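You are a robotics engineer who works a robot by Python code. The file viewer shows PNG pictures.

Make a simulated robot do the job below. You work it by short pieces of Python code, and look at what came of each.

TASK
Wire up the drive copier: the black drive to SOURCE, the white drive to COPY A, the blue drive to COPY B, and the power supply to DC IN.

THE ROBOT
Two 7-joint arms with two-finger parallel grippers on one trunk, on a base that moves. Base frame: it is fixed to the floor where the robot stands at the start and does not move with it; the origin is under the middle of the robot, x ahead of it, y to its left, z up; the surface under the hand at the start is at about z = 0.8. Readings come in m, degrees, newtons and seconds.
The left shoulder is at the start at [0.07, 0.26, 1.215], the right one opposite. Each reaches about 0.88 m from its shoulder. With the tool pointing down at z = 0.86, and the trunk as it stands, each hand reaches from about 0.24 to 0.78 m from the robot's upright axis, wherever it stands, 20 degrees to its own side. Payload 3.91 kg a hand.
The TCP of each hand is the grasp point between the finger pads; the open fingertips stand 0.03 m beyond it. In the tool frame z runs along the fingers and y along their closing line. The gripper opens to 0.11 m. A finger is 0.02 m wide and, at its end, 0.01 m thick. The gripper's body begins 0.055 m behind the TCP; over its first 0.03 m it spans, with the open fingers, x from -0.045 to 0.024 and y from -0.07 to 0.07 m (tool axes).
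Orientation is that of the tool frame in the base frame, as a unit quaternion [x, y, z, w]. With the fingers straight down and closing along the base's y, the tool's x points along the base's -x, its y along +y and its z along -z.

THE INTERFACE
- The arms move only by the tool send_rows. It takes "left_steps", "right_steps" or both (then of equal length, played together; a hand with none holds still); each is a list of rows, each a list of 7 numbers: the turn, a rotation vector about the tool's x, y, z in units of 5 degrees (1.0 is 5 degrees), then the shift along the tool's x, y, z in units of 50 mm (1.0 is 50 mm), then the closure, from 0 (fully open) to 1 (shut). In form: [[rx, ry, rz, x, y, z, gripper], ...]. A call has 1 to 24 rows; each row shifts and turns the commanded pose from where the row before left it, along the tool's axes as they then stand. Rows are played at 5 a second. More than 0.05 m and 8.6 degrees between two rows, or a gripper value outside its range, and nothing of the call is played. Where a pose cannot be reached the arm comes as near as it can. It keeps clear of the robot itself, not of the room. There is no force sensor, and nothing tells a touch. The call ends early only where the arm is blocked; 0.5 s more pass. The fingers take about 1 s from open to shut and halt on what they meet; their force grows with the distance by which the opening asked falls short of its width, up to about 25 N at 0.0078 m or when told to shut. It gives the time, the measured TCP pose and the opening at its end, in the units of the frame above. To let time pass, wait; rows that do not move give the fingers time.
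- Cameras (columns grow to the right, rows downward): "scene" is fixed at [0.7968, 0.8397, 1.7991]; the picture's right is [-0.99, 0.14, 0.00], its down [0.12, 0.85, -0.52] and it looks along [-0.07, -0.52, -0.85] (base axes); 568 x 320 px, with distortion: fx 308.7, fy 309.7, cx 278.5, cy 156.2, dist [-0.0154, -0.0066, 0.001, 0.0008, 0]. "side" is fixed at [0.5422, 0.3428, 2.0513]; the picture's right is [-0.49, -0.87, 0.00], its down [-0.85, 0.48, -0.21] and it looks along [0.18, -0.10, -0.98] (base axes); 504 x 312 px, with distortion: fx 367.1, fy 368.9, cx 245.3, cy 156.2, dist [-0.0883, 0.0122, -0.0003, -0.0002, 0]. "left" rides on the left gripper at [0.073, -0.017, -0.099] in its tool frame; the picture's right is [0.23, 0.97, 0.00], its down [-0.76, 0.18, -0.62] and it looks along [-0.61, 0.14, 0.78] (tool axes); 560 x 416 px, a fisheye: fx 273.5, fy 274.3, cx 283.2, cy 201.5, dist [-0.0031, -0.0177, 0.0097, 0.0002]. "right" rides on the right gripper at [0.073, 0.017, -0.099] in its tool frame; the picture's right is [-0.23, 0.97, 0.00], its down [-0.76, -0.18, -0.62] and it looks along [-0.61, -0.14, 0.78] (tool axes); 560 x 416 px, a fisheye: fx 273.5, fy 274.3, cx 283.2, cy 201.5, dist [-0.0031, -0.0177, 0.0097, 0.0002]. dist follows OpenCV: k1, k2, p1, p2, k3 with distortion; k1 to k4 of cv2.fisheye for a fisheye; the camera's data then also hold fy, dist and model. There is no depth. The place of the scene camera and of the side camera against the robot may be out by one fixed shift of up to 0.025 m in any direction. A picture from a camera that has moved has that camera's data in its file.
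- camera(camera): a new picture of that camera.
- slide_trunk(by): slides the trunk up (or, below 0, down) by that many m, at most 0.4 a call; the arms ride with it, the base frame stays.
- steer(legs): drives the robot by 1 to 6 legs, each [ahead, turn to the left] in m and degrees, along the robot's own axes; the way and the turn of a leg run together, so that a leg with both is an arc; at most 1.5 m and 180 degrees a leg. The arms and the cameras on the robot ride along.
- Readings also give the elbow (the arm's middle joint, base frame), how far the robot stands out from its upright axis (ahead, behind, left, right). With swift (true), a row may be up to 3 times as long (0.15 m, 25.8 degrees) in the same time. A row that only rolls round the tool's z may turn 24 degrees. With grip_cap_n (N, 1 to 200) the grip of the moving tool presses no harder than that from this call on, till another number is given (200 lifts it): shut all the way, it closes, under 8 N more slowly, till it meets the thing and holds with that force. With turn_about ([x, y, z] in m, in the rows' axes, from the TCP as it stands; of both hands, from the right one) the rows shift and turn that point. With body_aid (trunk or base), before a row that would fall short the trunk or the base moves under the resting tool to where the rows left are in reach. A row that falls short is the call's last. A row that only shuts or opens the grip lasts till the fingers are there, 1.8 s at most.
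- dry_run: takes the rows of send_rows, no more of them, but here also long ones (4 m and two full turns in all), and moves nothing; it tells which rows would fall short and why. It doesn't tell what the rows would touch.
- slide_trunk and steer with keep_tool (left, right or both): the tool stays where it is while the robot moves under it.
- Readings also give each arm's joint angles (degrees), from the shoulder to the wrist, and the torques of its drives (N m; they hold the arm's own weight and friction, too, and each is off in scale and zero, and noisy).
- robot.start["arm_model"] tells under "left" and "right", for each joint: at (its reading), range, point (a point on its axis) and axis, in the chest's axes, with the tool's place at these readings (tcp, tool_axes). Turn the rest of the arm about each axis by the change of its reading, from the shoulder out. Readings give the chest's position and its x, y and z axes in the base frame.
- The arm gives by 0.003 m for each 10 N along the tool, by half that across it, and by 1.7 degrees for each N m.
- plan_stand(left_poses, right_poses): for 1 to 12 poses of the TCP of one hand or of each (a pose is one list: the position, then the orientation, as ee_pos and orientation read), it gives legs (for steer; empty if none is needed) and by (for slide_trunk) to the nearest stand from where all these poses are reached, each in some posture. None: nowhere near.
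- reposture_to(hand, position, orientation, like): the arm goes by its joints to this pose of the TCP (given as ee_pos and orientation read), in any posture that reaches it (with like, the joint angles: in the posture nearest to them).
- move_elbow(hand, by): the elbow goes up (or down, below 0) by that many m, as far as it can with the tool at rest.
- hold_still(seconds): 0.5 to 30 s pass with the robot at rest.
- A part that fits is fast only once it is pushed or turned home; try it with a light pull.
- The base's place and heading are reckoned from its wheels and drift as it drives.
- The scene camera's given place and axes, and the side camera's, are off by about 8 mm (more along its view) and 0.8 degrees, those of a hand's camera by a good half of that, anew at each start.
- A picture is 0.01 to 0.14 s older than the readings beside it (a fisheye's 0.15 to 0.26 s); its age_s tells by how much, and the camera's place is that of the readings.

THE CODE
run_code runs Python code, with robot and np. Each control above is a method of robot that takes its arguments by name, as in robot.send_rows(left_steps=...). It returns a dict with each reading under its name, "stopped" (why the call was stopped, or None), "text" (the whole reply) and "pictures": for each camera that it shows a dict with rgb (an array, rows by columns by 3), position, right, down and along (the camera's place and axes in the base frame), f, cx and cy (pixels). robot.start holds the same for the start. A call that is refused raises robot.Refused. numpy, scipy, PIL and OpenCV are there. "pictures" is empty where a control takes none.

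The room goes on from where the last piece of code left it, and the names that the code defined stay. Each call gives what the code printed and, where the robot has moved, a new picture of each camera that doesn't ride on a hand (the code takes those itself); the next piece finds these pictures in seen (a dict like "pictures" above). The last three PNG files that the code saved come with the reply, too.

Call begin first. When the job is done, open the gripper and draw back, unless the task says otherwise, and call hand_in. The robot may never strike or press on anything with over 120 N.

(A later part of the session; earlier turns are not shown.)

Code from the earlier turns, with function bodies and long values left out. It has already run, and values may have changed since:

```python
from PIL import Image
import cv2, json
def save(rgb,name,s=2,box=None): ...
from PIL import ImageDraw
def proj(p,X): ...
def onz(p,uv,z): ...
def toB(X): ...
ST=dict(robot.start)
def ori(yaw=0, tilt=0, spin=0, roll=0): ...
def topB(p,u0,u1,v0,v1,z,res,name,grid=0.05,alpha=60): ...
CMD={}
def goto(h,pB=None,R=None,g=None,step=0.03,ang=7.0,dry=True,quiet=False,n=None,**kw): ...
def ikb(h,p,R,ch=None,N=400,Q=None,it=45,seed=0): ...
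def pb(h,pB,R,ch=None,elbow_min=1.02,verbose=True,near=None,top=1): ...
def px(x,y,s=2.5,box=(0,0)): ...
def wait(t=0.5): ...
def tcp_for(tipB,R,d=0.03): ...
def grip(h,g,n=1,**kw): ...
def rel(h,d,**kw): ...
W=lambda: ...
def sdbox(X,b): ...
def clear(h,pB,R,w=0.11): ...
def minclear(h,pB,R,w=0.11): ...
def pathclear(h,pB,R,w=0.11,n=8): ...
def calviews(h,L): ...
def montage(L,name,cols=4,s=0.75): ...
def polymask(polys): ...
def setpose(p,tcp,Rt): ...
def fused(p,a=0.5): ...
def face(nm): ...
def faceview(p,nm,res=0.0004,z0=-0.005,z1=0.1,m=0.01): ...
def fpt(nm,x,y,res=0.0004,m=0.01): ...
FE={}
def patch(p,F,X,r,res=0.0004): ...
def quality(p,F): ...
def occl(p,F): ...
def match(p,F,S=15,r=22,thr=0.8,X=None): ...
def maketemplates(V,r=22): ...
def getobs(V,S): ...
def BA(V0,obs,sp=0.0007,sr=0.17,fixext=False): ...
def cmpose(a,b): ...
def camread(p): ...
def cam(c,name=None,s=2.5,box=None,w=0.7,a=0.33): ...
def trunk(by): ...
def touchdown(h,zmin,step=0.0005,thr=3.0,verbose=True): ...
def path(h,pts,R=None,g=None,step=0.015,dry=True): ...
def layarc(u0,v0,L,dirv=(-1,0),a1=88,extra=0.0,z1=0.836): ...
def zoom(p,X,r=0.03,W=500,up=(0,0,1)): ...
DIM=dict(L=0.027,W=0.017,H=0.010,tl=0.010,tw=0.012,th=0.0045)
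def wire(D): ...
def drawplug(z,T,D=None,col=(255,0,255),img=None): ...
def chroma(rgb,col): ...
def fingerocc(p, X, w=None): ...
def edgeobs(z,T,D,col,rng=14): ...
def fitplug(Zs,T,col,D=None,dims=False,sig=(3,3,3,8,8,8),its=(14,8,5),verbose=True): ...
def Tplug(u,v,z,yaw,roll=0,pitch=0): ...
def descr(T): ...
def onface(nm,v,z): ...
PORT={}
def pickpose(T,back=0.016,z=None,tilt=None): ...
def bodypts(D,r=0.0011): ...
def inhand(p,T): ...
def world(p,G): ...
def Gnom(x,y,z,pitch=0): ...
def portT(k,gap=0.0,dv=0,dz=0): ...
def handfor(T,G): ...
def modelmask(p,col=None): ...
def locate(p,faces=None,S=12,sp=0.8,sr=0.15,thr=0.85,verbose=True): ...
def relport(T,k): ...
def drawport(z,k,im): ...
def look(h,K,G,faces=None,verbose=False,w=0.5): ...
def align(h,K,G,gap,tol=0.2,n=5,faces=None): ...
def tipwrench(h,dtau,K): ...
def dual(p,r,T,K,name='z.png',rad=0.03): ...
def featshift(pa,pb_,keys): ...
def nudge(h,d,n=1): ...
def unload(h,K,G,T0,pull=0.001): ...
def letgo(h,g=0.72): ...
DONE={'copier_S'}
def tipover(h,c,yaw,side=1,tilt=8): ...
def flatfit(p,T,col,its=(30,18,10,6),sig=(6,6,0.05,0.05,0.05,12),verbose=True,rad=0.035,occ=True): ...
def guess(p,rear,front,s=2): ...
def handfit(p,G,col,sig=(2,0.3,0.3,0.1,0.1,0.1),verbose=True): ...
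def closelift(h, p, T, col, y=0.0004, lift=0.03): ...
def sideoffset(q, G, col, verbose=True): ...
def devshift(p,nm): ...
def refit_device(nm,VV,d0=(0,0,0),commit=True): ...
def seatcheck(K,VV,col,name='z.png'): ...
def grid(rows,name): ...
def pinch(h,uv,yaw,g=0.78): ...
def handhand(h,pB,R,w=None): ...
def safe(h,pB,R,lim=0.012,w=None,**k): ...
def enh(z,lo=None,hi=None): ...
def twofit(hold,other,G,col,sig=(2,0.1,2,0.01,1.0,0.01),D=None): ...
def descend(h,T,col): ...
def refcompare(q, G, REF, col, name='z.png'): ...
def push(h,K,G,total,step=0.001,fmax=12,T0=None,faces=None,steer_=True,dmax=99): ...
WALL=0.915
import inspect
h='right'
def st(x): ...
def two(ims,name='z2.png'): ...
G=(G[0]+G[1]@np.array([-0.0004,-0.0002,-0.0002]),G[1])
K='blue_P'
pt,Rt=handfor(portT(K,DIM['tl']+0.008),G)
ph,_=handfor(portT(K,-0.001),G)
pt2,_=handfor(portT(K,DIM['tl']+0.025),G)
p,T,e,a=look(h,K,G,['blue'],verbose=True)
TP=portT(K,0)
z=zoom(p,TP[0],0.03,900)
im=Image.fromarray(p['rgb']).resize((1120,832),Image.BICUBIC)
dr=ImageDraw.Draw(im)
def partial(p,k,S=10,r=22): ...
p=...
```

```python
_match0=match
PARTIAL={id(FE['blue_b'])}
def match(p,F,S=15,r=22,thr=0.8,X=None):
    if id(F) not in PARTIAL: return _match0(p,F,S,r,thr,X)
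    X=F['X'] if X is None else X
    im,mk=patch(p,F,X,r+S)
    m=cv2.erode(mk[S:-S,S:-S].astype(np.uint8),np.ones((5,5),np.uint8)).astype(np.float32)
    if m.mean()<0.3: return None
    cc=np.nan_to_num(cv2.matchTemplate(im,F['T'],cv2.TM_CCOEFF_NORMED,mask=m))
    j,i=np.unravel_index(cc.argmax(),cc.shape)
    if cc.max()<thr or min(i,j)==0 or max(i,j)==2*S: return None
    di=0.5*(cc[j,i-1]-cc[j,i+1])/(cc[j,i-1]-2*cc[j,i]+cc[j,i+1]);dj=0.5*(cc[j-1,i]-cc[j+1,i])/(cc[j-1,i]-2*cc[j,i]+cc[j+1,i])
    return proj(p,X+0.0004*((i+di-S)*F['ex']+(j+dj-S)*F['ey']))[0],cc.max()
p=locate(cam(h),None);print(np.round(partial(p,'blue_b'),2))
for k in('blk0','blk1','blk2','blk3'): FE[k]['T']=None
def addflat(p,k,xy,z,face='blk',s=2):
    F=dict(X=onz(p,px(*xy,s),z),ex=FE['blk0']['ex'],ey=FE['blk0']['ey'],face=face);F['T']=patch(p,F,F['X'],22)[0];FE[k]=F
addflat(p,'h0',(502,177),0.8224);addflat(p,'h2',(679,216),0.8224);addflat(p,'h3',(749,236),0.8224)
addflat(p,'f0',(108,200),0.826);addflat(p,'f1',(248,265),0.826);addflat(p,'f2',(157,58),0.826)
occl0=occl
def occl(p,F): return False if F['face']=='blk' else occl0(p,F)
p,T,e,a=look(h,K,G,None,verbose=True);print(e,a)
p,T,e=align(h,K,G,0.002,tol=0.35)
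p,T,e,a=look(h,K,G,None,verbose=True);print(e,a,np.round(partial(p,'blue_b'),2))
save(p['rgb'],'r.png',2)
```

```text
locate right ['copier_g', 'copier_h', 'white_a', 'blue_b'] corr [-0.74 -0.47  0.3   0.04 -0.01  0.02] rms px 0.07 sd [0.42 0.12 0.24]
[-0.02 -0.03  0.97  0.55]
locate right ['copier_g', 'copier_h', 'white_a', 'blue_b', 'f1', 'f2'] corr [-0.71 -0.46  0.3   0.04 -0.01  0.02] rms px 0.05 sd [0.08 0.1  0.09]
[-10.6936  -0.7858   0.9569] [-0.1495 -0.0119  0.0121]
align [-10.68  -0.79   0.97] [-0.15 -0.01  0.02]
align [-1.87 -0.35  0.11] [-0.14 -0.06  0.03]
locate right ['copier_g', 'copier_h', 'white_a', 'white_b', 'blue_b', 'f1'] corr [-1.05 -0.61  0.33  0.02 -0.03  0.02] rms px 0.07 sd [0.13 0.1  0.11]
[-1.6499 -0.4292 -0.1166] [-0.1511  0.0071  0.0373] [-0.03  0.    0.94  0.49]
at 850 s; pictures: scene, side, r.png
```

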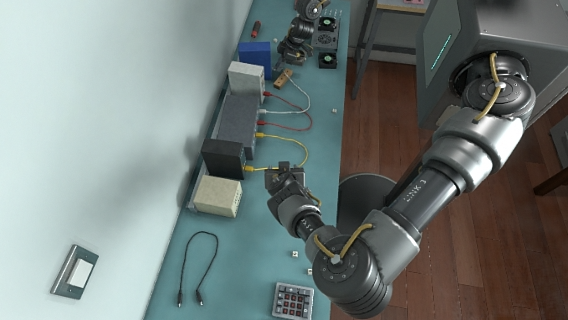

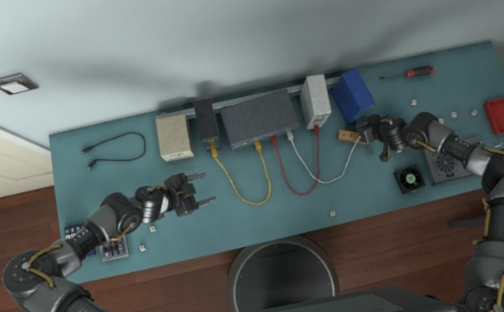

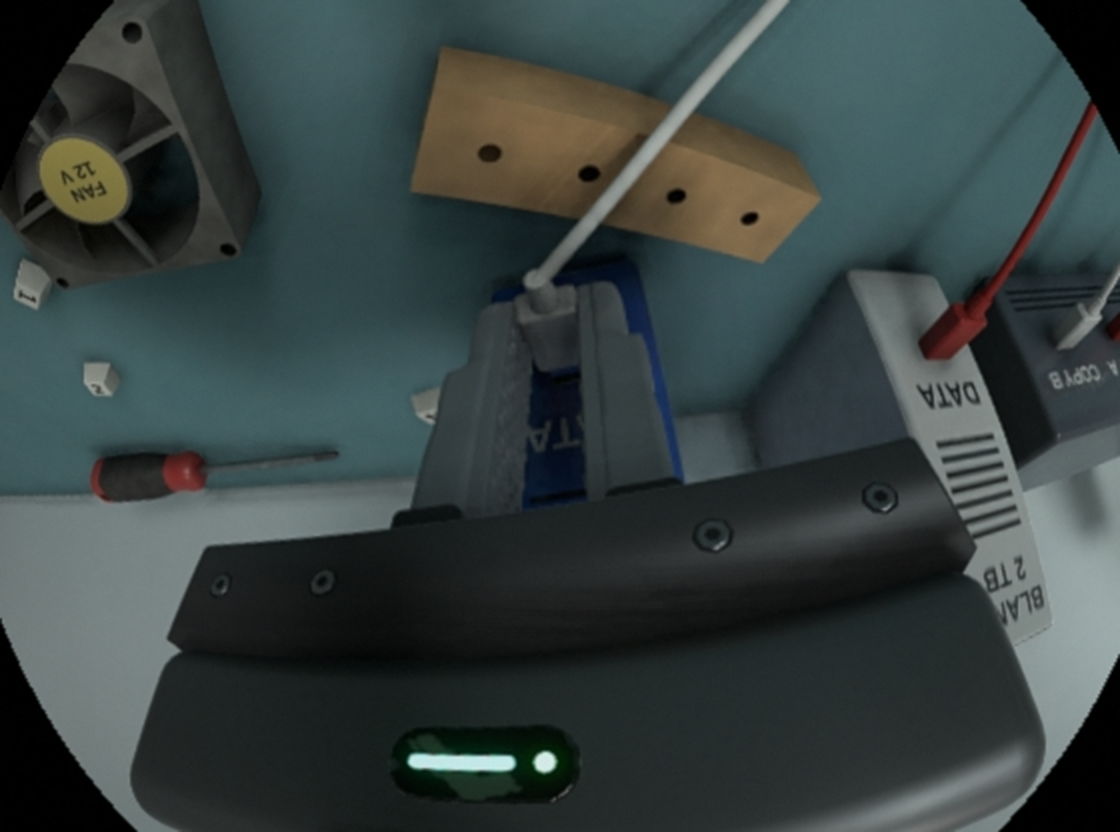

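```python
def push2(h,K,G,total,fmax,faces,fk,T0=None,dmax=10.8,step=0.001,slide=0.8):
    R=portT(K)[1];s=0
    if T0 is None: T0=np.array(ST[h+'_joint torques'])
    e=None
    while s<total-1e-9:
        d=np.array([step,0,0.])
        if e is not None and e[0]<0.5: d[1:]=-0.4*e[1:]*1e-3
        nudge(h,R@d);s+=step
        t1=np.array(ST[h+'_joint torques'])
        p,T,e,a=look(h,K,G,faces);t=(t1+np.array(ST[h+'_joint torques']))/2
        F=tipwrench(h,t-T0,K)
        try: pa=np.round(partial(p,fk),2)
        except Exception: pa=np.full(4,np.nan)
        print('s %.1f'%(s*1e3),'tip',e.round(2),'ang',a.round(2),'F',F.round(1),ST[h+'_width'],'lag %.1f'%(1e3*R[:,0]@(CMD[h][0]-p['tcp'])),pa)
        if np.linalg.norm(F)>fmax or e[0]>dmax: break
    return p,T,e,T0
nudge(h,portT(K)[1]@np.array([0,0.0004,0.0001]))
p,T,e,T0=push2(h,K,G,0.016,14.5,['copier','white','blk'],'blue_b')
save(p['rgb'],'r.png',2)
```

```text
s 1.0 tip [-0.42 -0.22 -0.35] ang [-0.16 -0.07 -0.01] F [-0.2 -0.2 -0.4] 0.0157 lag 2.1 [-0.04 -0.04  0.94  0.46]
s 2.0 tip [-0.3   0.81  0.53] ang [-0.17 -0.03  0.  ] F [-0.5 -0.2  0.5] 0.0157 lag 3.0 [-0.06 -0.1   0.94  0.39]
s 3.0 tip [ 0.73 -0.3   0.02] ang [-0.18 -0.01 -0.02] F [-0.6 -0.2  1.9] 0.0157 lag 3.0 [-0.07 -0.06  0.93  0.44]
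s 4.0 tip [ 1.47 -0.36 -0.04] ang [-0.17 -0.02  0.  ] F [ 0.8  0.  -0.6] 0.0157 lag 3.2 [-0.06 -0.05  0.94  0.43]
s 5.0 tip [ 1.97  0.07 -0.04] ang [-0.25  0.   -0.05] F [ 2.2  0.7 -1.7] 0.0157 lag 3.7 [-0.03 -0.    0.93  0.4 ]
s 6.0 tip [ 2.24  0.25 -0.06] ang [-0.17  0.05  0.  ] F [ 2.1  0.3 -0.2] 0.0157 lag 4.4 [-0.05 -0.01  0.94  0.39]
s 7.0 tip [ 2.92  0.36 -0.06] ang [-0.14  0.15  0.01] F [ 3.7  0.3 -1.2] 0.0157 lag 4.7 [-0.07 -0.01  0.95  0.37]
s 8.0 tip [ 3.04  0.38 -0.06] ang [-0.15  0.24  0.  ] F [3.6 0.4 0.3] 0.0157 lag 5.5 [-0.1  -0.02  0.95  0.37]
s 9.0 tip [ 3.34  0.3  -0.07] ang [-0.11  0.31  0.  ] F [ 5.3 -0.3 -0.8] 0.0157 lag 6.2 [-0.03  0.    0.95  0.37]
s 10.0 tip [ 4.2   0.19 -0.02] ang [-0.09  0.27 -0.01] F [ 6.4 -0.2 -1.3] 0.0157 lag 6.3 [-0.02 -0.01  0.95  0.36]
s 11.0 tip [ 4.55  0.19 -0.06] ang [-0.06  0.36  0.01] F [ 7.  -0.6 -0.8] 0.0157 lag 7.0 [-0.04  0.    0.95  0.36]
s 12.0 tip [ 5.05  0.17 -0.06] ang [-0.04  0.51  0.02] F [ 8.6 -0.7 -1.7] 0.0157 lag 7.4 [-0.08 -0.06  0.93  0.35]
s 13.0 tip [ 5.3   0.14 -0.06] ang [-0.03  0.53  0.01] F [ 9.5 -1.2 -2.1] 0.0157 lag 8.1 [-0.11 -0.06  0.93  0.34]
s 14.0 tip [ 5.76  0.07 -0.07] ang [-0.02  0.61  0.02] F [11.2 -1.4 -2.4] 0.0157 lag 8.6 [-0.07 -0.06  0.94  0.34]
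s 15.0 tip [ 9.15 -0.37 -0.17] ang [-0.05  0.46  0.01] F [ 9.1 -0.1 -2.6] 0.0157 lag 6.3 [ 0.06 -0.38  0.93  0.31]
s 16.0 tip [ 9.18 -0.31 -0.13] ang [-0.16  0.59 -0.04] F [7.4 0.5 0.9] 0.0157 lag 7.2 [-0.03 -0.47  0.94  0.31]
at 864 s; pictures: scene, side, r.png
```

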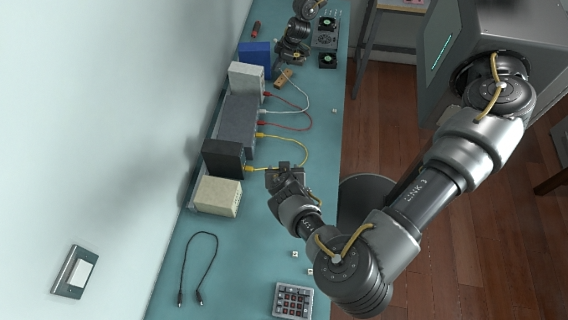

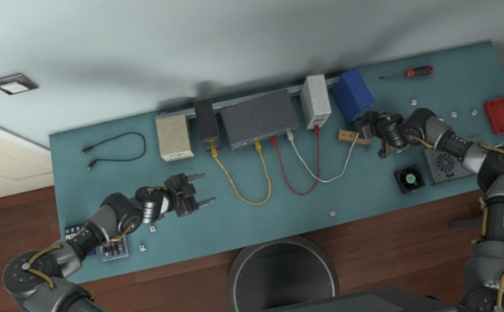

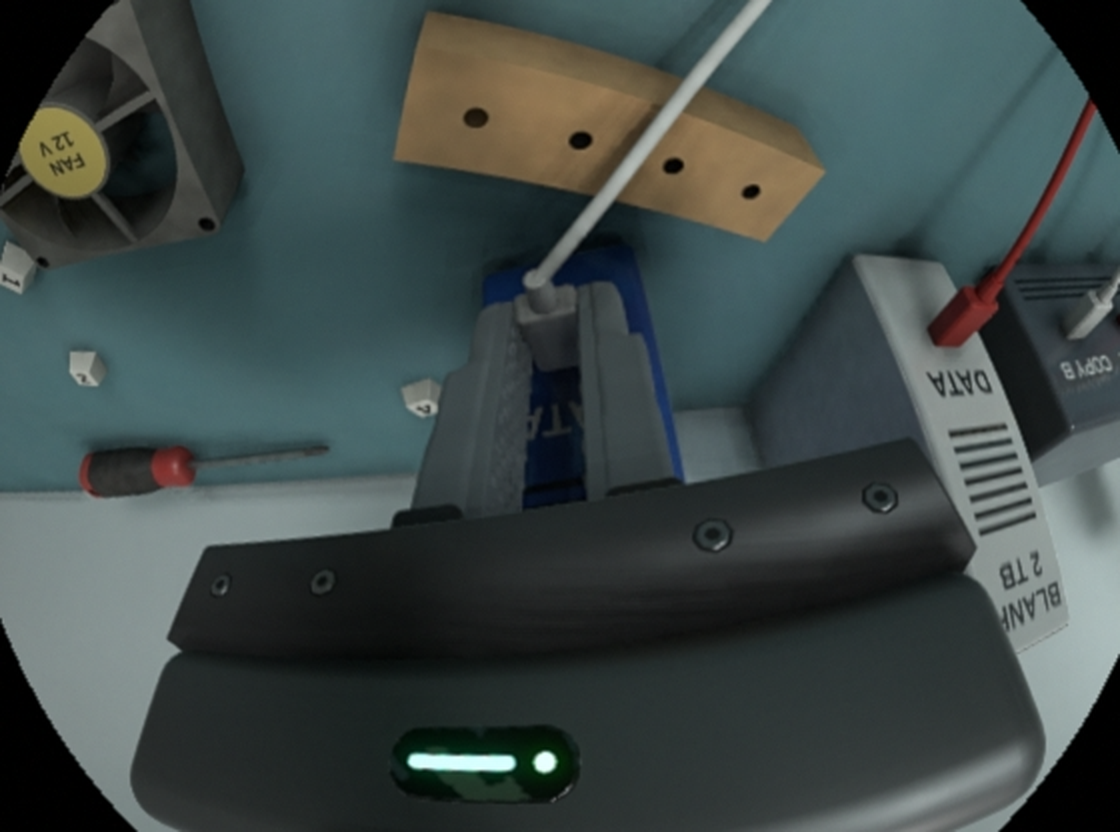

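```python
p,T,e,T0=push2(h,K,G,0.006,13.5,['copier','white','blk'],'blue_b',T0=T0,dmax=12)
```

```text
s 1.0 tip [10.2  -0.21 -0.15] ang [-0.16  0.61 -0.06] F [8.6 1.  0.5] 0.0157 lag 7.2 [-0.02 -0.48  0.94  0.28]
s 2.0 tip [10.61 -0.14 -0.16] ang [-0.13  0.53 -0.1 ] F [10.7  1.3 -3.1] 0.0157 lag 7.8 [-0.04 -0.51  0.95  0.27]
s 3.0 tip [10.61 -0.13 -0.15] ang [-0.14  0.54 -0.11] F [10.1  1.3 -1.6] 0.0157 lag 8.8 [-0.07 -0.55  0.94  0.27]
s 4.0 tip [12.91 -0.04 -0.15] ang [ 0.    0.64 -0.05] F [10.9  0.  -0.6] 0.0157 lag 7.5 [-0.55 -1.61  0.94  0.23]
at 868 s; pictures: scene, side
```

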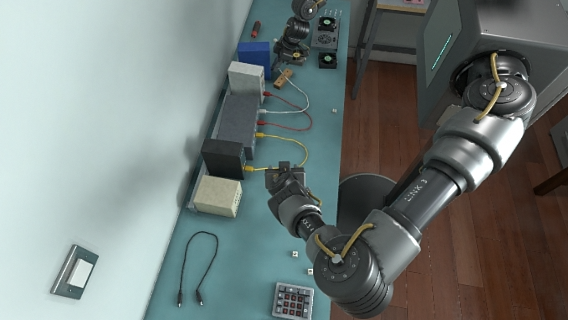

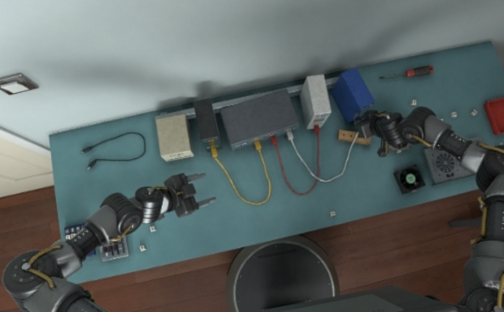

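```python
PARTIAL_B=FE['blue_b']['T']
R=portT(K)[1];fc=['copier','white','blk']
p,T,e,a=look(h,K,G,fc);lag=R[:,0]@(CMD[h][0]-p['tcp'])
for d in(lag*0.5,lag*0.35,0.0012,0.0008,-0.001):
    nudge(h,-R[:,0]*d);p,T,e,a=look(h,K,G,fc)
    print('tip',e.round(2),'F',tipwrench(h,np.array(ST[h+'_joint torques'])-T0,K).round(1),'lag %.1f'%(1e3*R[:,0]@(CMD[h][0]-p['tcp'])),np.round(partial(p,'blue_b'),2))
letgo(h);DONE.add(K);FE[K]['T']=None
p=cam(h,'r',2)
```

```text
tip [12.97  0.05 -0.1 ] F [ 4.4  0.2 -0.3] lag 3.8 [-0.68 -1.57  0.94  0.23]
tip [12.97  0.03 -0.09] F [-2.6 -0.1  2.2] lag 1.4 [-0.68 -1.51  0.94  0.23]
tip [12.96  0.01 -0.07] F [-4.6 -0.2  1.7] lag 0.3 [-0.68 -1.52  0.93  0.24]
tip [12.96  0.02 -0.07] F [-4.9  0.1  2.8] lag -0.5 [-0.7  -1.52  0.93  0.24]
tip [12.95  0.02 -0.07] F [-5.2 -0.1  4. ] lag 0.5 [-0.7  -1.53  0.93  0.24]
right at [0.7184 0.0658 0.8719] err mm [-4.1 -1.   1.3] deg [ 0.2  -0.13 -0.18] w 0.0308 q [58.8, 43.2, -92.8, 81.1, -35.6, -24.8, 100.3]
right at [0.7112 0.0639 0.8902] err mm [-3.1 -0.7  1.5] deg [ 0.2  -0.13 -0.18] w 0.0308 q [60.7, 45.3, -93.9, 85.7, -37.1, -26.1, 103.0]
right at [0.699  0.0607 0.9187] err mm [-2.1 -1.8  1.8] deg [ 0.1  -0.16 -0.21] w 0.0308 q [62.4, 48.5, -92.4, 92.4, -41.3, -28.1, 106.2]
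at 877 s; pictures: scene, side, r.png
```

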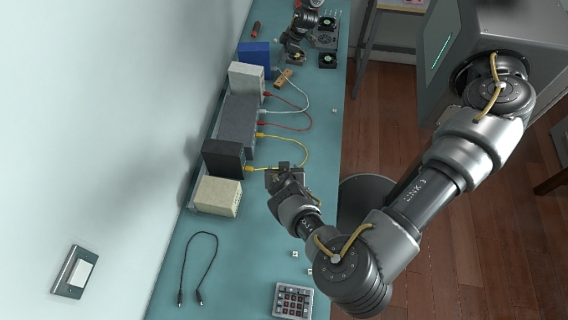

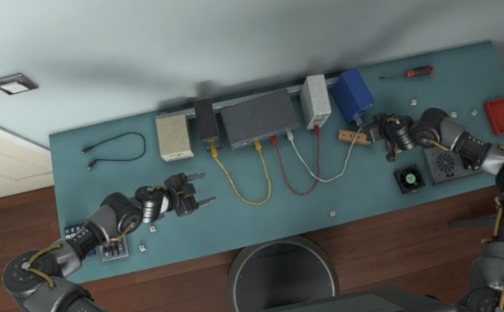

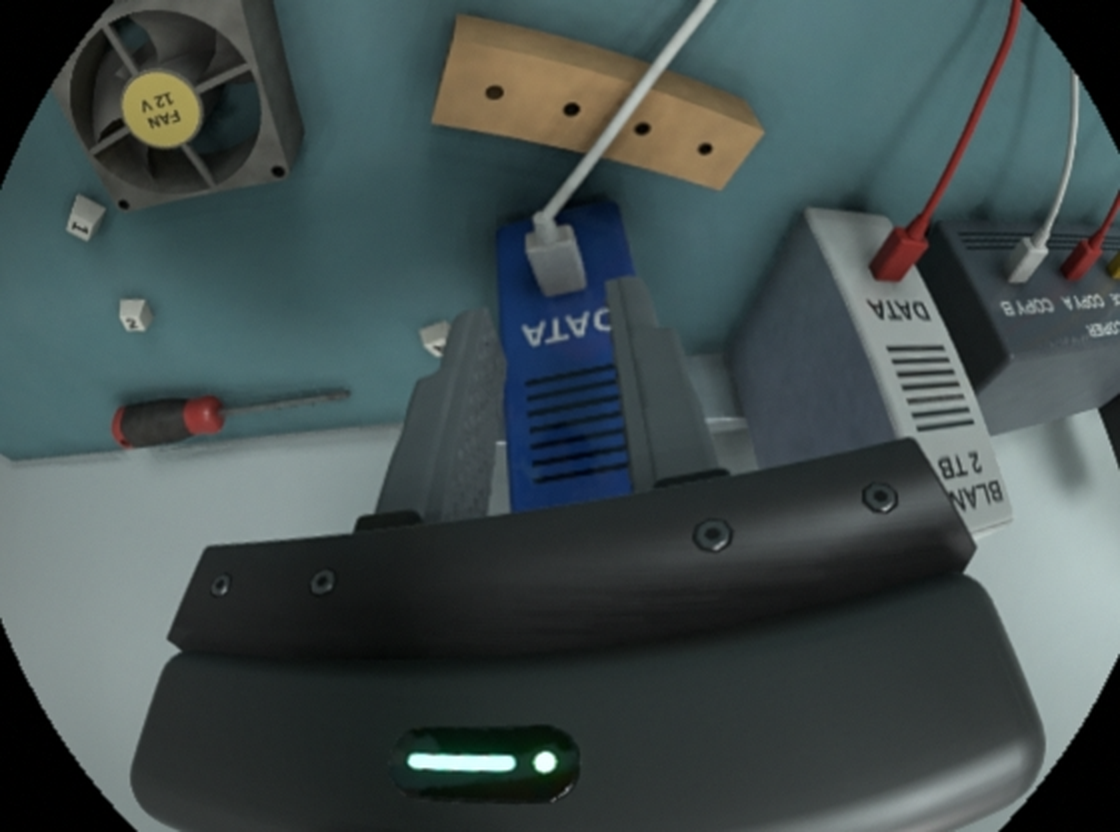

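```python
VV=[locate(p,fc)]
safe(h,[0.68,0.0,0.95],ori(45,25),g=0.2)
safe(h,[0.715,-0.005,0.915],ori(75,20),g=0.2)
p1=locate(cam(h,'r',2),['copier','white']);VV.append(p1)
o=[np.array(enh(zoom(p1,PORT['blue_P'],0.035,600))['rgb'])]
safe(h,[0.66,0.05,0.96],ori(50,20),g=0.2)
safe(h,[0.665,0.25,0.92],ori(45,20),g=0.2)
p2=locate(cam(h),['copier','white']);o.append(np.array(enh(zoom(p2,PORT['copier_B'],0.035,600))['rgb']))
Image.fromarray(np.hstack(o)).save('z.png')
```

```text
locate right ['copier_h', 'white_a', 'white_b', 'f1'] corr [-1.24 -0.48 -0.32  0.04  0.02 -0.07] rms px 0.06 sd [0.24 0.27 0.2 ]
right at [ 0.6753 -0.0012  0.951 ] err mm [-4.7 -1.2  1. ] deg [ 0.06 -0.42  0.16] w 0.0878 q [67.0, 59.0, -94.3, 90.6, -41.4, -4.7, 71.2]
right at [ 0.7122 -0.0058  0.9163] err mm [-2.8 -0.8  1.3] deg [ 0.16 -0.25 -0.04] w 0.0878 q [72.6, 44.7, -105.4, 64.0, -47.3, 16.4, 38.5]
locate: no features
right at [0.6563 0.0492 0.9614] err mm [-3.7 -0.8  1.4] deg [-0.07 -0.39 -0.42] w 0.0878 q [71.6, 55.0, -97.4, 97.8, -48.5, -10.0, 77.6]
right at [0.6611 0.2479 0.9209] err mm [-3.9 -2.1  0.9] deg [ 0.02 -0.07 -0.3 ] w 0.0878 q [67.5, 28.9, -97.3, 94.0, -51.8, -26.1, 100.4]
locate right ['copier_e', 'copier_f', 'copier_g', 'copier_h'] corr [-0.46 -0.01  0.23  0.1   0.01  0.01] rms px 0.09 sd [0.53 0.37 0.46]
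at 885 s; pictures: scene, side, r.png, z.png
```

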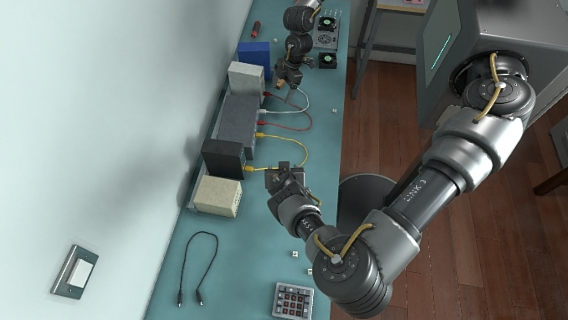

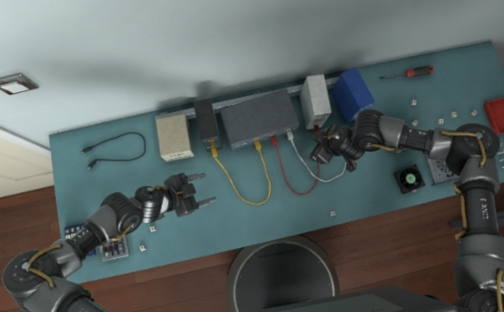

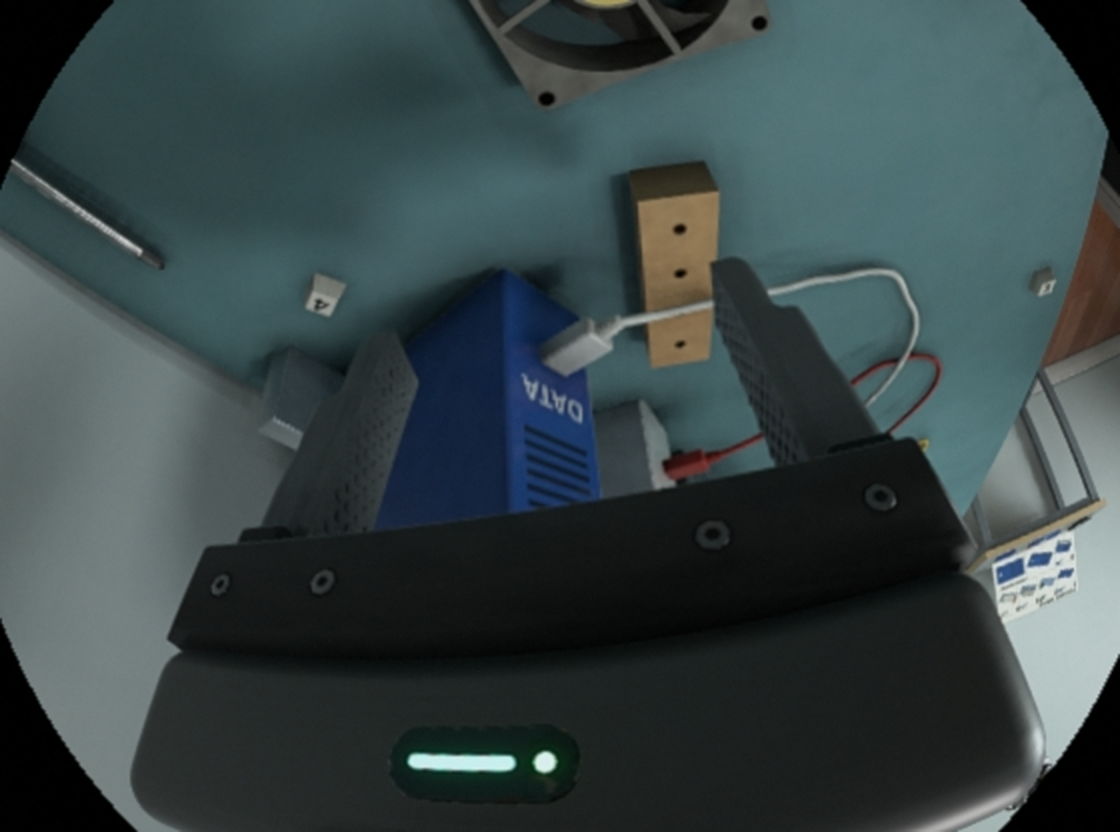

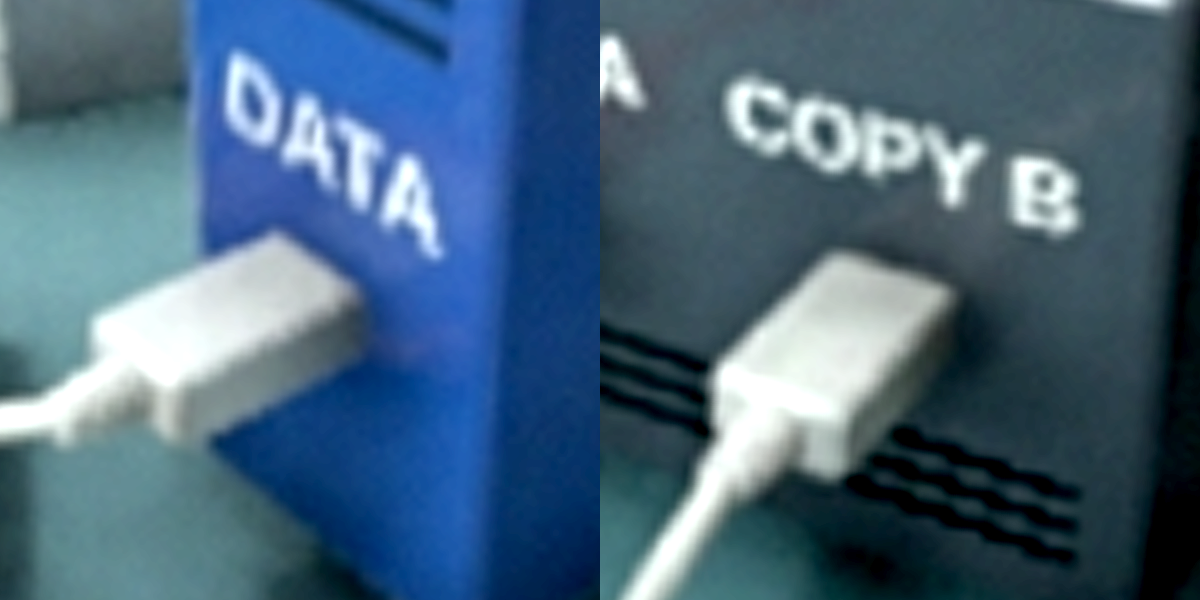

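```python
safe(h,[0.55,0.18,1.03],ori(30,20),g=0.5)
print(ST.get('chest'), [k for k in ST.keys()])
h='left'
safe(h,[0.62,0.80,1.02],ori(0,20),g=0.5)
p=cam(h,'l',2)
topB(p,0.55,0.92,0.72,1.12,0.803,0.0004,'t.png',0.02)
```

```text
right at [0.5476 0.1787 1.0305] err mm [-2.4 -1.3  0.5] deg [ 0.18 -0.11 -0.2 ] w 0.0547 q [80.2, 41.0, -101.4, 134.0, -71.0, -35.3, 148.1]
None ['stopped', 'text', 'time_s', 'left_ee_pos', 'left_orientation', 'left_width', 'left_joint angles', 'left_joint torques', 'left_elbow', 'right_ee_pos', 'right_orientation', 'right_width', 'right_joint angles', 'right_joint torques', 'right_elbow', 'trunk travel left (down, up)', 'robot x, y, heading', 'stands out', 'chest position', 'chest axes', 'pictures', 'arm_model', "left joints allow a turn about the tool's z of", 'taken', "right joints allow a turn about the tool's z of", 'left hand out of reach, approached as far as the arm can']
left at [0.6195 0.8    1.0202] err mm [-0.5  0.   0.2] deg [-0.35 -0.17  0.2 ] w 0.0553 q [83.5, 64.4, -106.1, 112.7, -55.3, -24.8, 131.9]
at 890 s; pictures: scene, side, l.png, t.png.png
```

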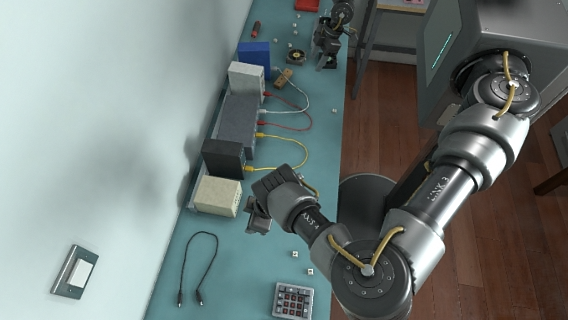

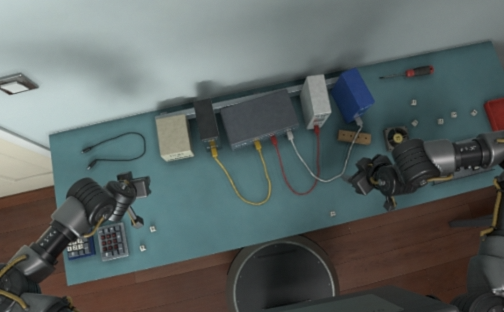

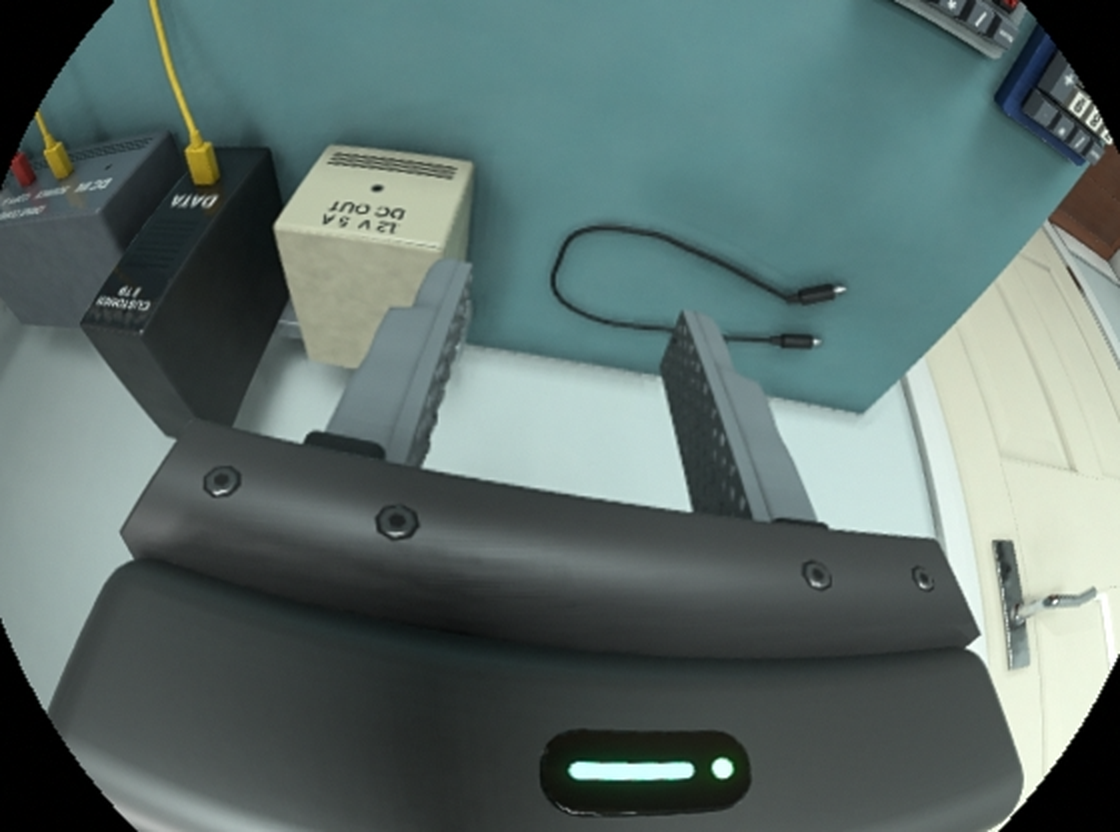

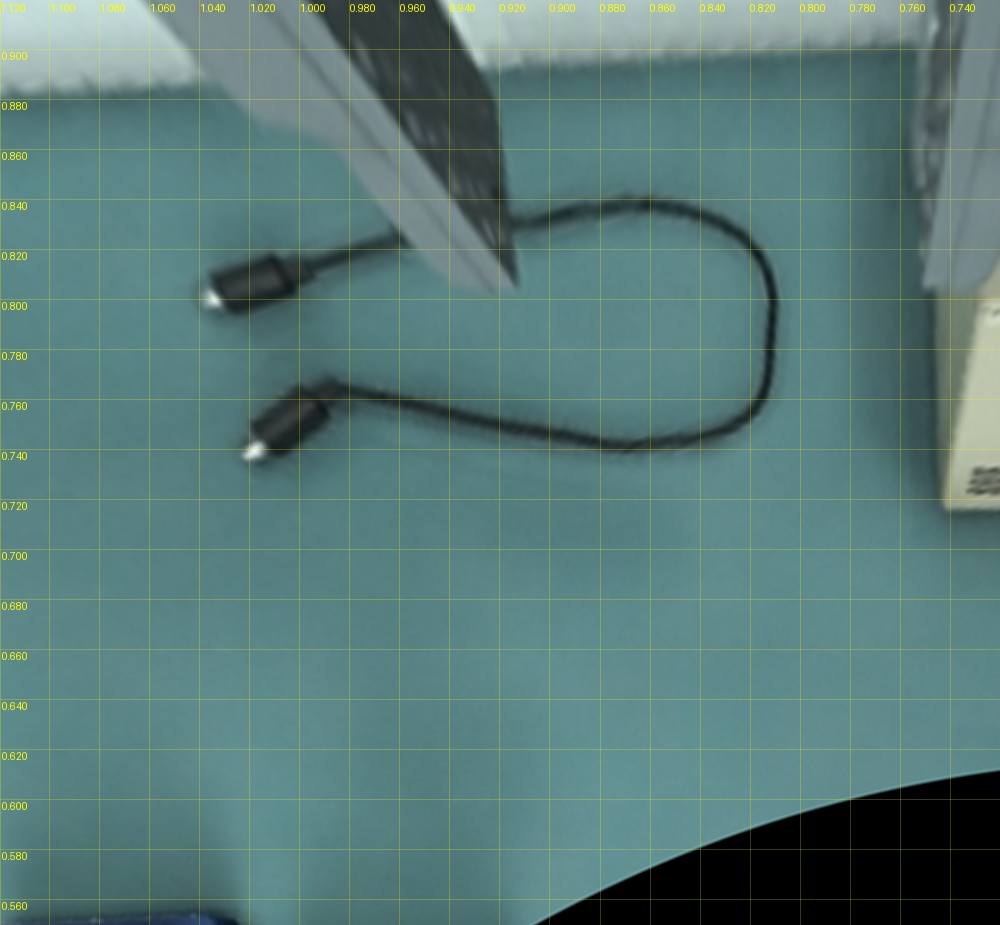

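```python
print(ST['chest position'],ST['trunk travel left (down, up)'],WALL)
for tilt in(0,8,12):
  for roll in(0,-10,10):
    R=ori(0,tilt,0,roll);tp=tcp_for([0.79,0.811,0.8005+0.01*np.sin(np.radians(tilt))],R)
    print(tilt,roll,toB(R[:,2]).round(2),clear(h,tp,R,0.022));pb(h,tp,R)
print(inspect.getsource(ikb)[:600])
```

```text
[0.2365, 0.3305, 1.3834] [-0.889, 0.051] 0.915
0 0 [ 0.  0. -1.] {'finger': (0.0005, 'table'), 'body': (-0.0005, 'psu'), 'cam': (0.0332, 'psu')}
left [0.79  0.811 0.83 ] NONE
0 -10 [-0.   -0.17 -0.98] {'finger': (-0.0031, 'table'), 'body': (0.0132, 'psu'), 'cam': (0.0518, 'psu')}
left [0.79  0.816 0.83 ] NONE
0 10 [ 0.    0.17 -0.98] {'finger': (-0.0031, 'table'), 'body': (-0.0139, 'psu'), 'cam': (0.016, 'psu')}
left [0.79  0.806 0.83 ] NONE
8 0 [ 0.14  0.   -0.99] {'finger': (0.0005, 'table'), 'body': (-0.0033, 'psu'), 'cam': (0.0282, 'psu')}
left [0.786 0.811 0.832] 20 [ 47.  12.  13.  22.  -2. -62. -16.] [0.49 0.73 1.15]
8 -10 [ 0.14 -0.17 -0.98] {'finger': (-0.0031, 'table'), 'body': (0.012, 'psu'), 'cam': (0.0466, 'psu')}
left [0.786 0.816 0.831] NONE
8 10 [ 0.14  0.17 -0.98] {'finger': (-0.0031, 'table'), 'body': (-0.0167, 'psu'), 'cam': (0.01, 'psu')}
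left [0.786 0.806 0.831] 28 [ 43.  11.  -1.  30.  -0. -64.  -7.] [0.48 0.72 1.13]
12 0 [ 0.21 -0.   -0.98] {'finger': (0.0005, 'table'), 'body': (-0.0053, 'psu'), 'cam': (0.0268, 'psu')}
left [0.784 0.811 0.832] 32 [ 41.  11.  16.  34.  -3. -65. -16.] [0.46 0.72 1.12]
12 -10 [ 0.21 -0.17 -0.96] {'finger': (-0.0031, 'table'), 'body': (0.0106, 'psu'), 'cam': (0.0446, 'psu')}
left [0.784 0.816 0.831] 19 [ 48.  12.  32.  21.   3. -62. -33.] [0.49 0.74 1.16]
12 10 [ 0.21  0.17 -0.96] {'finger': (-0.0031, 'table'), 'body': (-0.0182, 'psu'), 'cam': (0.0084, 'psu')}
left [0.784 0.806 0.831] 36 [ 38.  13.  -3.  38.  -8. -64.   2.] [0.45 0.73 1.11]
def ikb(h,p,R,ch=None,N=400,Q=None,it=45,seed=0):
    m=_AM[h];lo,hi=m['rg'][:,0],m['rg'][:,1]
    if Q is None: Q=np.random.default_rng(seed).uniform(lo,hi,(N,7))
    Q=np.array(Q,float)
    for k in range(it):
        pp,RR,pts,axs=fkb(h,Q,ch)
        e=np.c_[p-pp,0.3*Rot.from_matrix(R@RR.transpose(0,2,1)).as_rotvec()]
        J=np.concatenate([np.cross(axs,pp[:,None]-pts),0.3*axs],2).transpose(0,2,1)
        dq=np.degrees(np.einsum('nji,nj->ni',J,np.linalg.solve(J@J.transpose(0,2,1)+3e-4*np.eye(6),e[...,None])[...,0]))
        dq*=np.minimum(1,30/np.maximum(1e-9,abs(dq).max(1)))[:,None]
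at 890 s; pictures: none, as the robot has not moved
```

```python
trunk(-0.06)
for yaw,uv in((-25,(0.762,0.8145)),(-35,(0.757,0.8175)),(-45,(0.753,0.821))):
  for tilt in(8,15):
    R=ori(yaw,tilt);tp=tcp_for([*uv,0.8005+0.01*np.sin(np.radians(tilt))],R)
    print(yaw,tilt,clear(h,tp,R,0.022));pb(h,tp,R)
R=ori(-35,12);tp=tcp_for([0.757,0.8175,0.8005+0.01*np.sin(np.radians(12))],R)
safe(h,tp+[0,0,0.04],R,g=0.78)
p=cam(h,'l',2)
topB(p,0.70,0.86,0.76,0.92,0.802,0.0002,'t',0.01)
```

```text
left at [0.6183 0.8018 0.9599] err mm [-1.7  1.8 -0.1] deg [-0.2  -0.17 -0.02] w 0.0553 q [85.3, 64.3, -107.8, 113.0, -55.1, -24.4, 132.3]
right at [0.5471 0.1782 0.9707] err mm [-2.9 -1.8  0.7] deg [ 0.12 -0.02 -0.09] w 0.0547 q [80.8, 40.8, -102.3, 133.9, -70.4, -35.1, 148.0]
-25 8 {'finger': (0.0005, 'table'), 'body': (0.0031, 'psu'), 'cam': (0.0676, 'psu')}
left [0.758 0.816 0.832] 35 [ 39.  16.  17.  46. -45. -80.  -4.] [0.45 0.76 1.06]
-25 15 {'finger': (0.0005, 'table'), 'body': (0.0069, 'psu'), 'cam': (0.0758, 'psu')}
left [0.755 0.818 0.832] 40 [  71.   39. -107.   54.  -43.    6.   84.] [0.49 0.86 1.21]
-35 8 {'finger': (0.0005, 'table'), 'body': (0.0051, 'psu'), 'cam': (0.0844, 'psu')}
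left [0.754 0.82  0.832] 34 [  73.   33. -113.   44.  -49.   14.   74.] [0.51 0.83 1.21]
-35 15 {'finger': (0.0005, 'table'), 'body': (0.0107, 'psu'), 'cam': (0.0835, 'table')}
left [0.751 0.822 0.832] 40 [  71.   39. -107.   52.  -43.   10.   73.] [0.49 0.86 1.21]
-45 8 {'finger': (0.0005, 'table'), 'body': (0.0067, 'psu'), 'cam': (0.0957, 'keypad')}
left [0.75  0.824 0.832] 34 [ 41.  18.  19.  42. -50. -80. -22.] [0.46 0.77 1.07]
-45 15 {'finger': (0.0005, 'table'), 'body': (0.0149, 'psu'), 'cam': (0.0792, 'keypad')}
left [0.748 0.826 0.832] 39 [  71.   39. -107.   49.  -45.   14.   61.] [0.49 0.86 1.21]
left at [0.7505 0.8212 0.8715] err mm [-1.4  0.1 -0.4] deg [-0.07  0.02  0.06] w 0.0242 q [78.4, 40.5, -112.8, 58.3, -47.3, 10.4, 78.3]
at 894 s; pictures: scene, side, l.png, t.png
```

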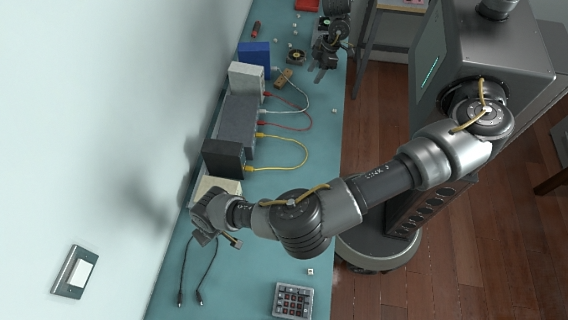

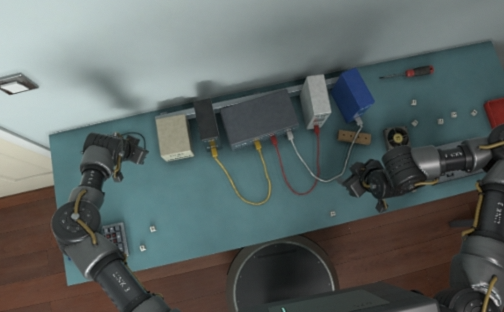

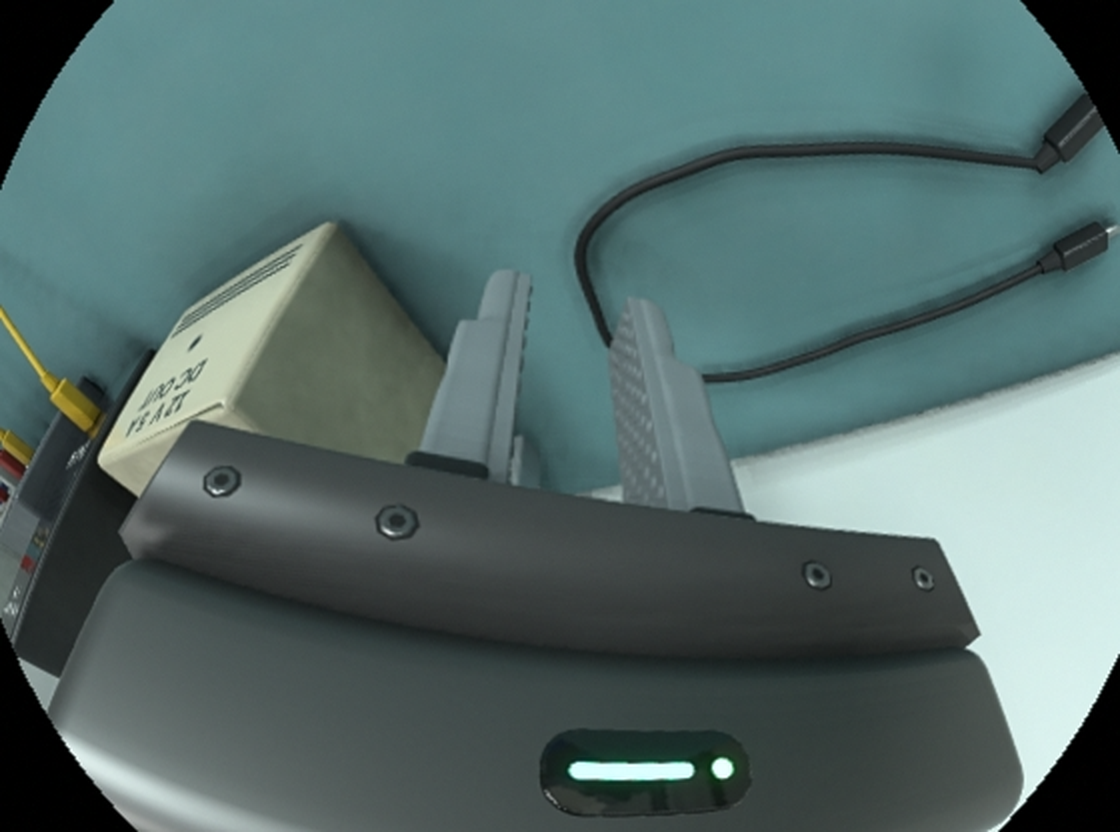

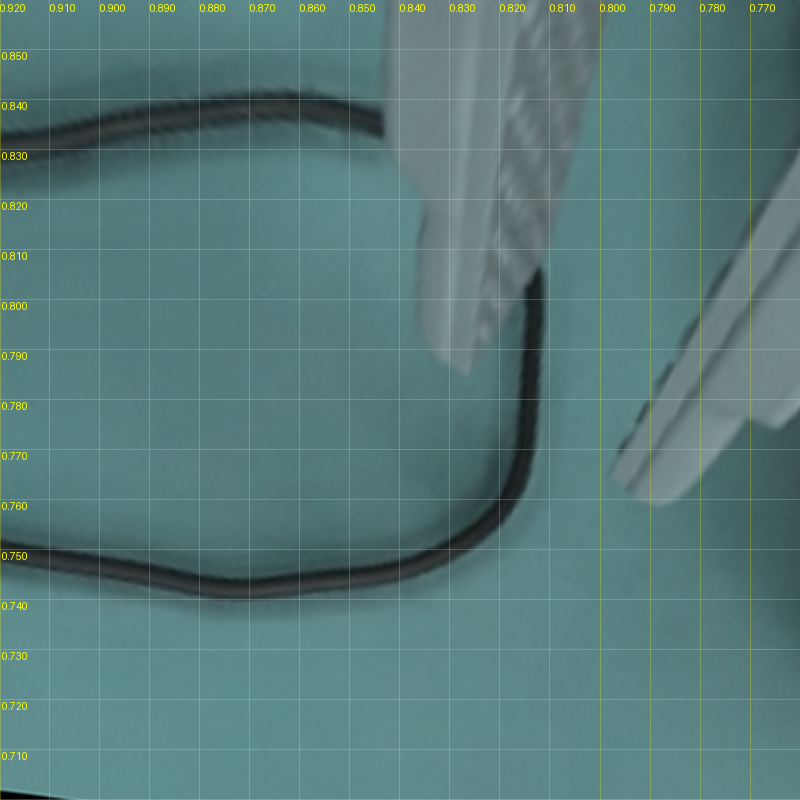

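```python
R=ori(-40,12);tp=tcp_for([0.7605,0.8185,0.8005+0.01*np.sin(np.radians(12))],R);print(clear(h,tp,R,0.022))
goto(h,tp+[0.001,0,0.02],R,g=0.8,quiet=True)
goto(h,tp+[0.001,0,0.003],R,step=0.008)
ok=touchdown(h,tp[2]-0.004,0.0007,2.5,verbose=True);print(ok)
rel(h,[0,0,0.0012],quiet=True)
goto(h,g=0.92,n=2,quiet=True);grip(h,1.0,4);print(W())
rel(h,[0,0.003,0.03],step=0.008);print(W())
p=cam(h,'l',2)
```

```text
{'finger': (0.0005, 'table'), 'body': (0.0092, 'psu'), 'cam': (0.0894, 'table')}
left at [0.7554 0.8239 0.836 ] err mm [-1.3  1.3  1.1] deg [-0.24 -0.42 -0.18] w 0.0223 q [74.0, 36.1, -114.6, 48.4, -43.3, 15.6, 71.0]
left at [0.7536 0.8219 0.8339] err mm [-3.1 -0.6  0.4] deg [-0.24 -0.42 -0.18] w 0.0223 q [73.8, 36.2, -114.6, 48.4, -43.2, 15.5, 70.9]
0.8335 0.8339 [-0.2 -0.1  0.9]
left at [0.7536 0.8222 0.8339] err mm [-3.1 -0.3  1.1] deg [-0.24 -0.42 -0.18] w 0.0223 q [73.8, 36.2, -114.6, 48.4, -43.2, 15.5, 70.9]
0.8328 0.8339 [-0.1 -0.5 -0.7]
0.8321 0.8305 [ 0.  -0.   0.3]
0.8314 0.8305 [ 0.  -0.6 -0.3]
0.8307 0.8302 [-0.  -0.3 -2.4]
0.8300 0.8302 [-0.5  0.3 -0.8]
0.8293 0.8302 [ 0.6 -0.3 -4.8]
True
(0.0028, 0.0547)
left at [0.7559 0.826  0.8612] err mm [-0.8  0.5  0.7] deg [-0.25 -0.42 -0.08] w 0.0028 q [77.9, 38.2, -117.0, 53.3, -44.0, 15.5, 73.3]
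(0.0028, 0.0547)
at 903 s; pictures: scene, side, l.png
```

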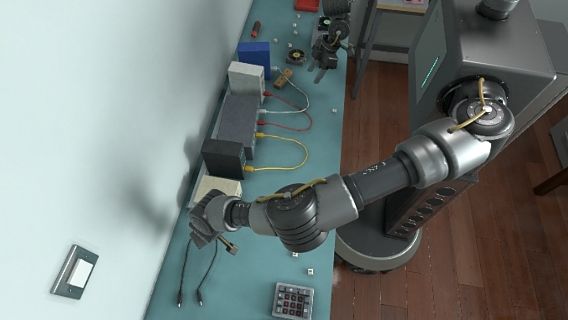

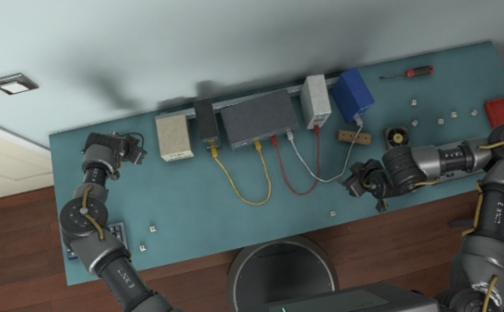

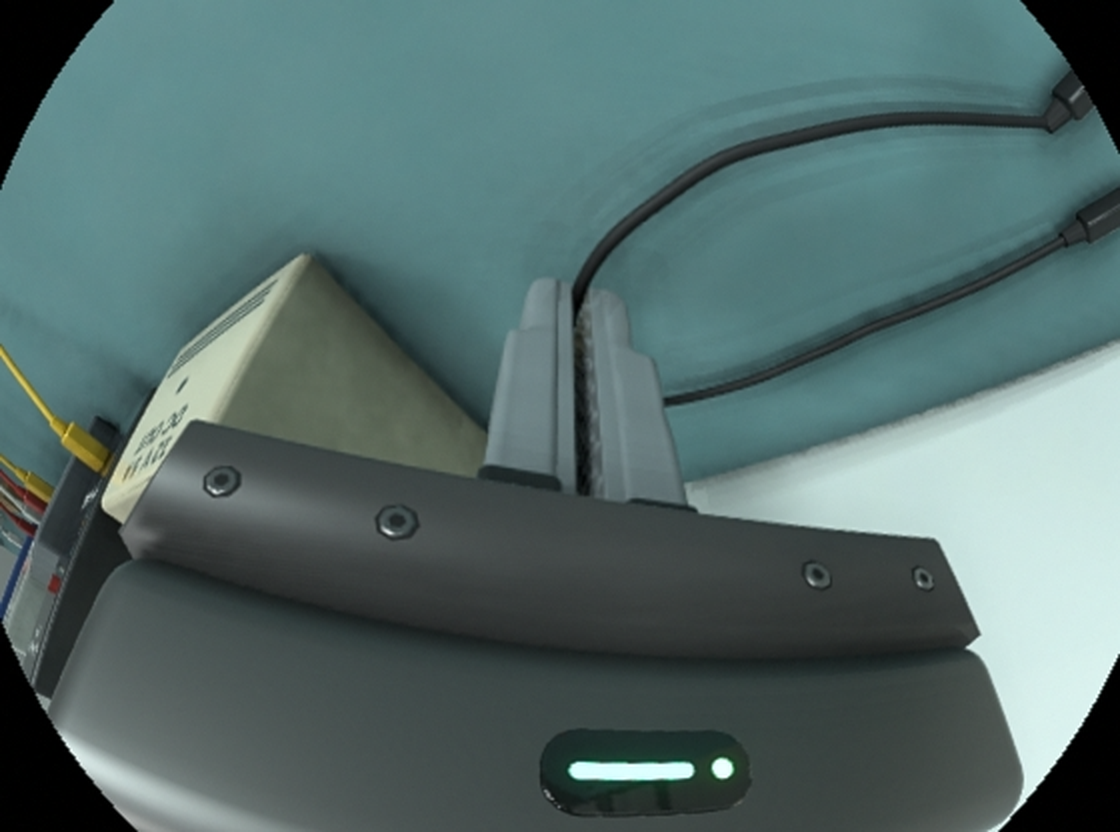

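```python
path(h,[[0.755,0.85,0.92],[0.745,0.89,0.99],([0.72,0.91,1.04],ori(-50,12)),([0.69,0.91,1.075],ori(-60,12))],step=0.012);print(W())
trunk(0.07)
path(h,[([0.66,0.86,1.15],ori(-75,12)),([0.635,0.70,1.15],ori(-90,12))],step=0.015);print(W())
wait(1.5)
S=robot.camera(camera='side')['pictures']['side'];C=robot.camera(camera='scene')['pictures']['scene']
save(S['rgb'],'s.png',5,(90,100,250,240));save(C['rgb'],'s2.png',5,(190,130,350,290))
p=cam(h,'l',1.5)
```

```text
left at [0.6896 0.9115 1.0754] err mm [-0.4  1.5  0.4] deg [-0.13  0.06  0.06] w 0.0028 q [105.7, 56.8, -119.2, 72.1, -68.5, 21.6, 46.8]
(0.0028, 0.0547)
left at [0.6896 0.9107 1.145 ] err mm [-0.4  0.7  0. ] deg [-0.13  0.06  0.06] w 0.0028 q [106.3, 56.8, -119.8, 72.5, -68.3, 21.7, 47.2]
right at [0.5471 0.1793 1.0406] err mm [-2.9 -0.7  0.6] deg [ 0.12 -0.02 -0.09] w 0.0547 q [79.6, 40.8, -102.7, 132.9, -69.2, -36.2, 146.4]
left at [0.6328 0.7008 1.1501] err mm [-2.2  0.8  0.1] deg [-0.03 -0.19  0.11] w 0.0028 q [105.5, 49.2, -112.7, 106.9, -66.4, 12.9, 58.0]
(0.0028, 0.0547)
at 917 s; pictures: scene, side, s.png, s2.png, l.png
```

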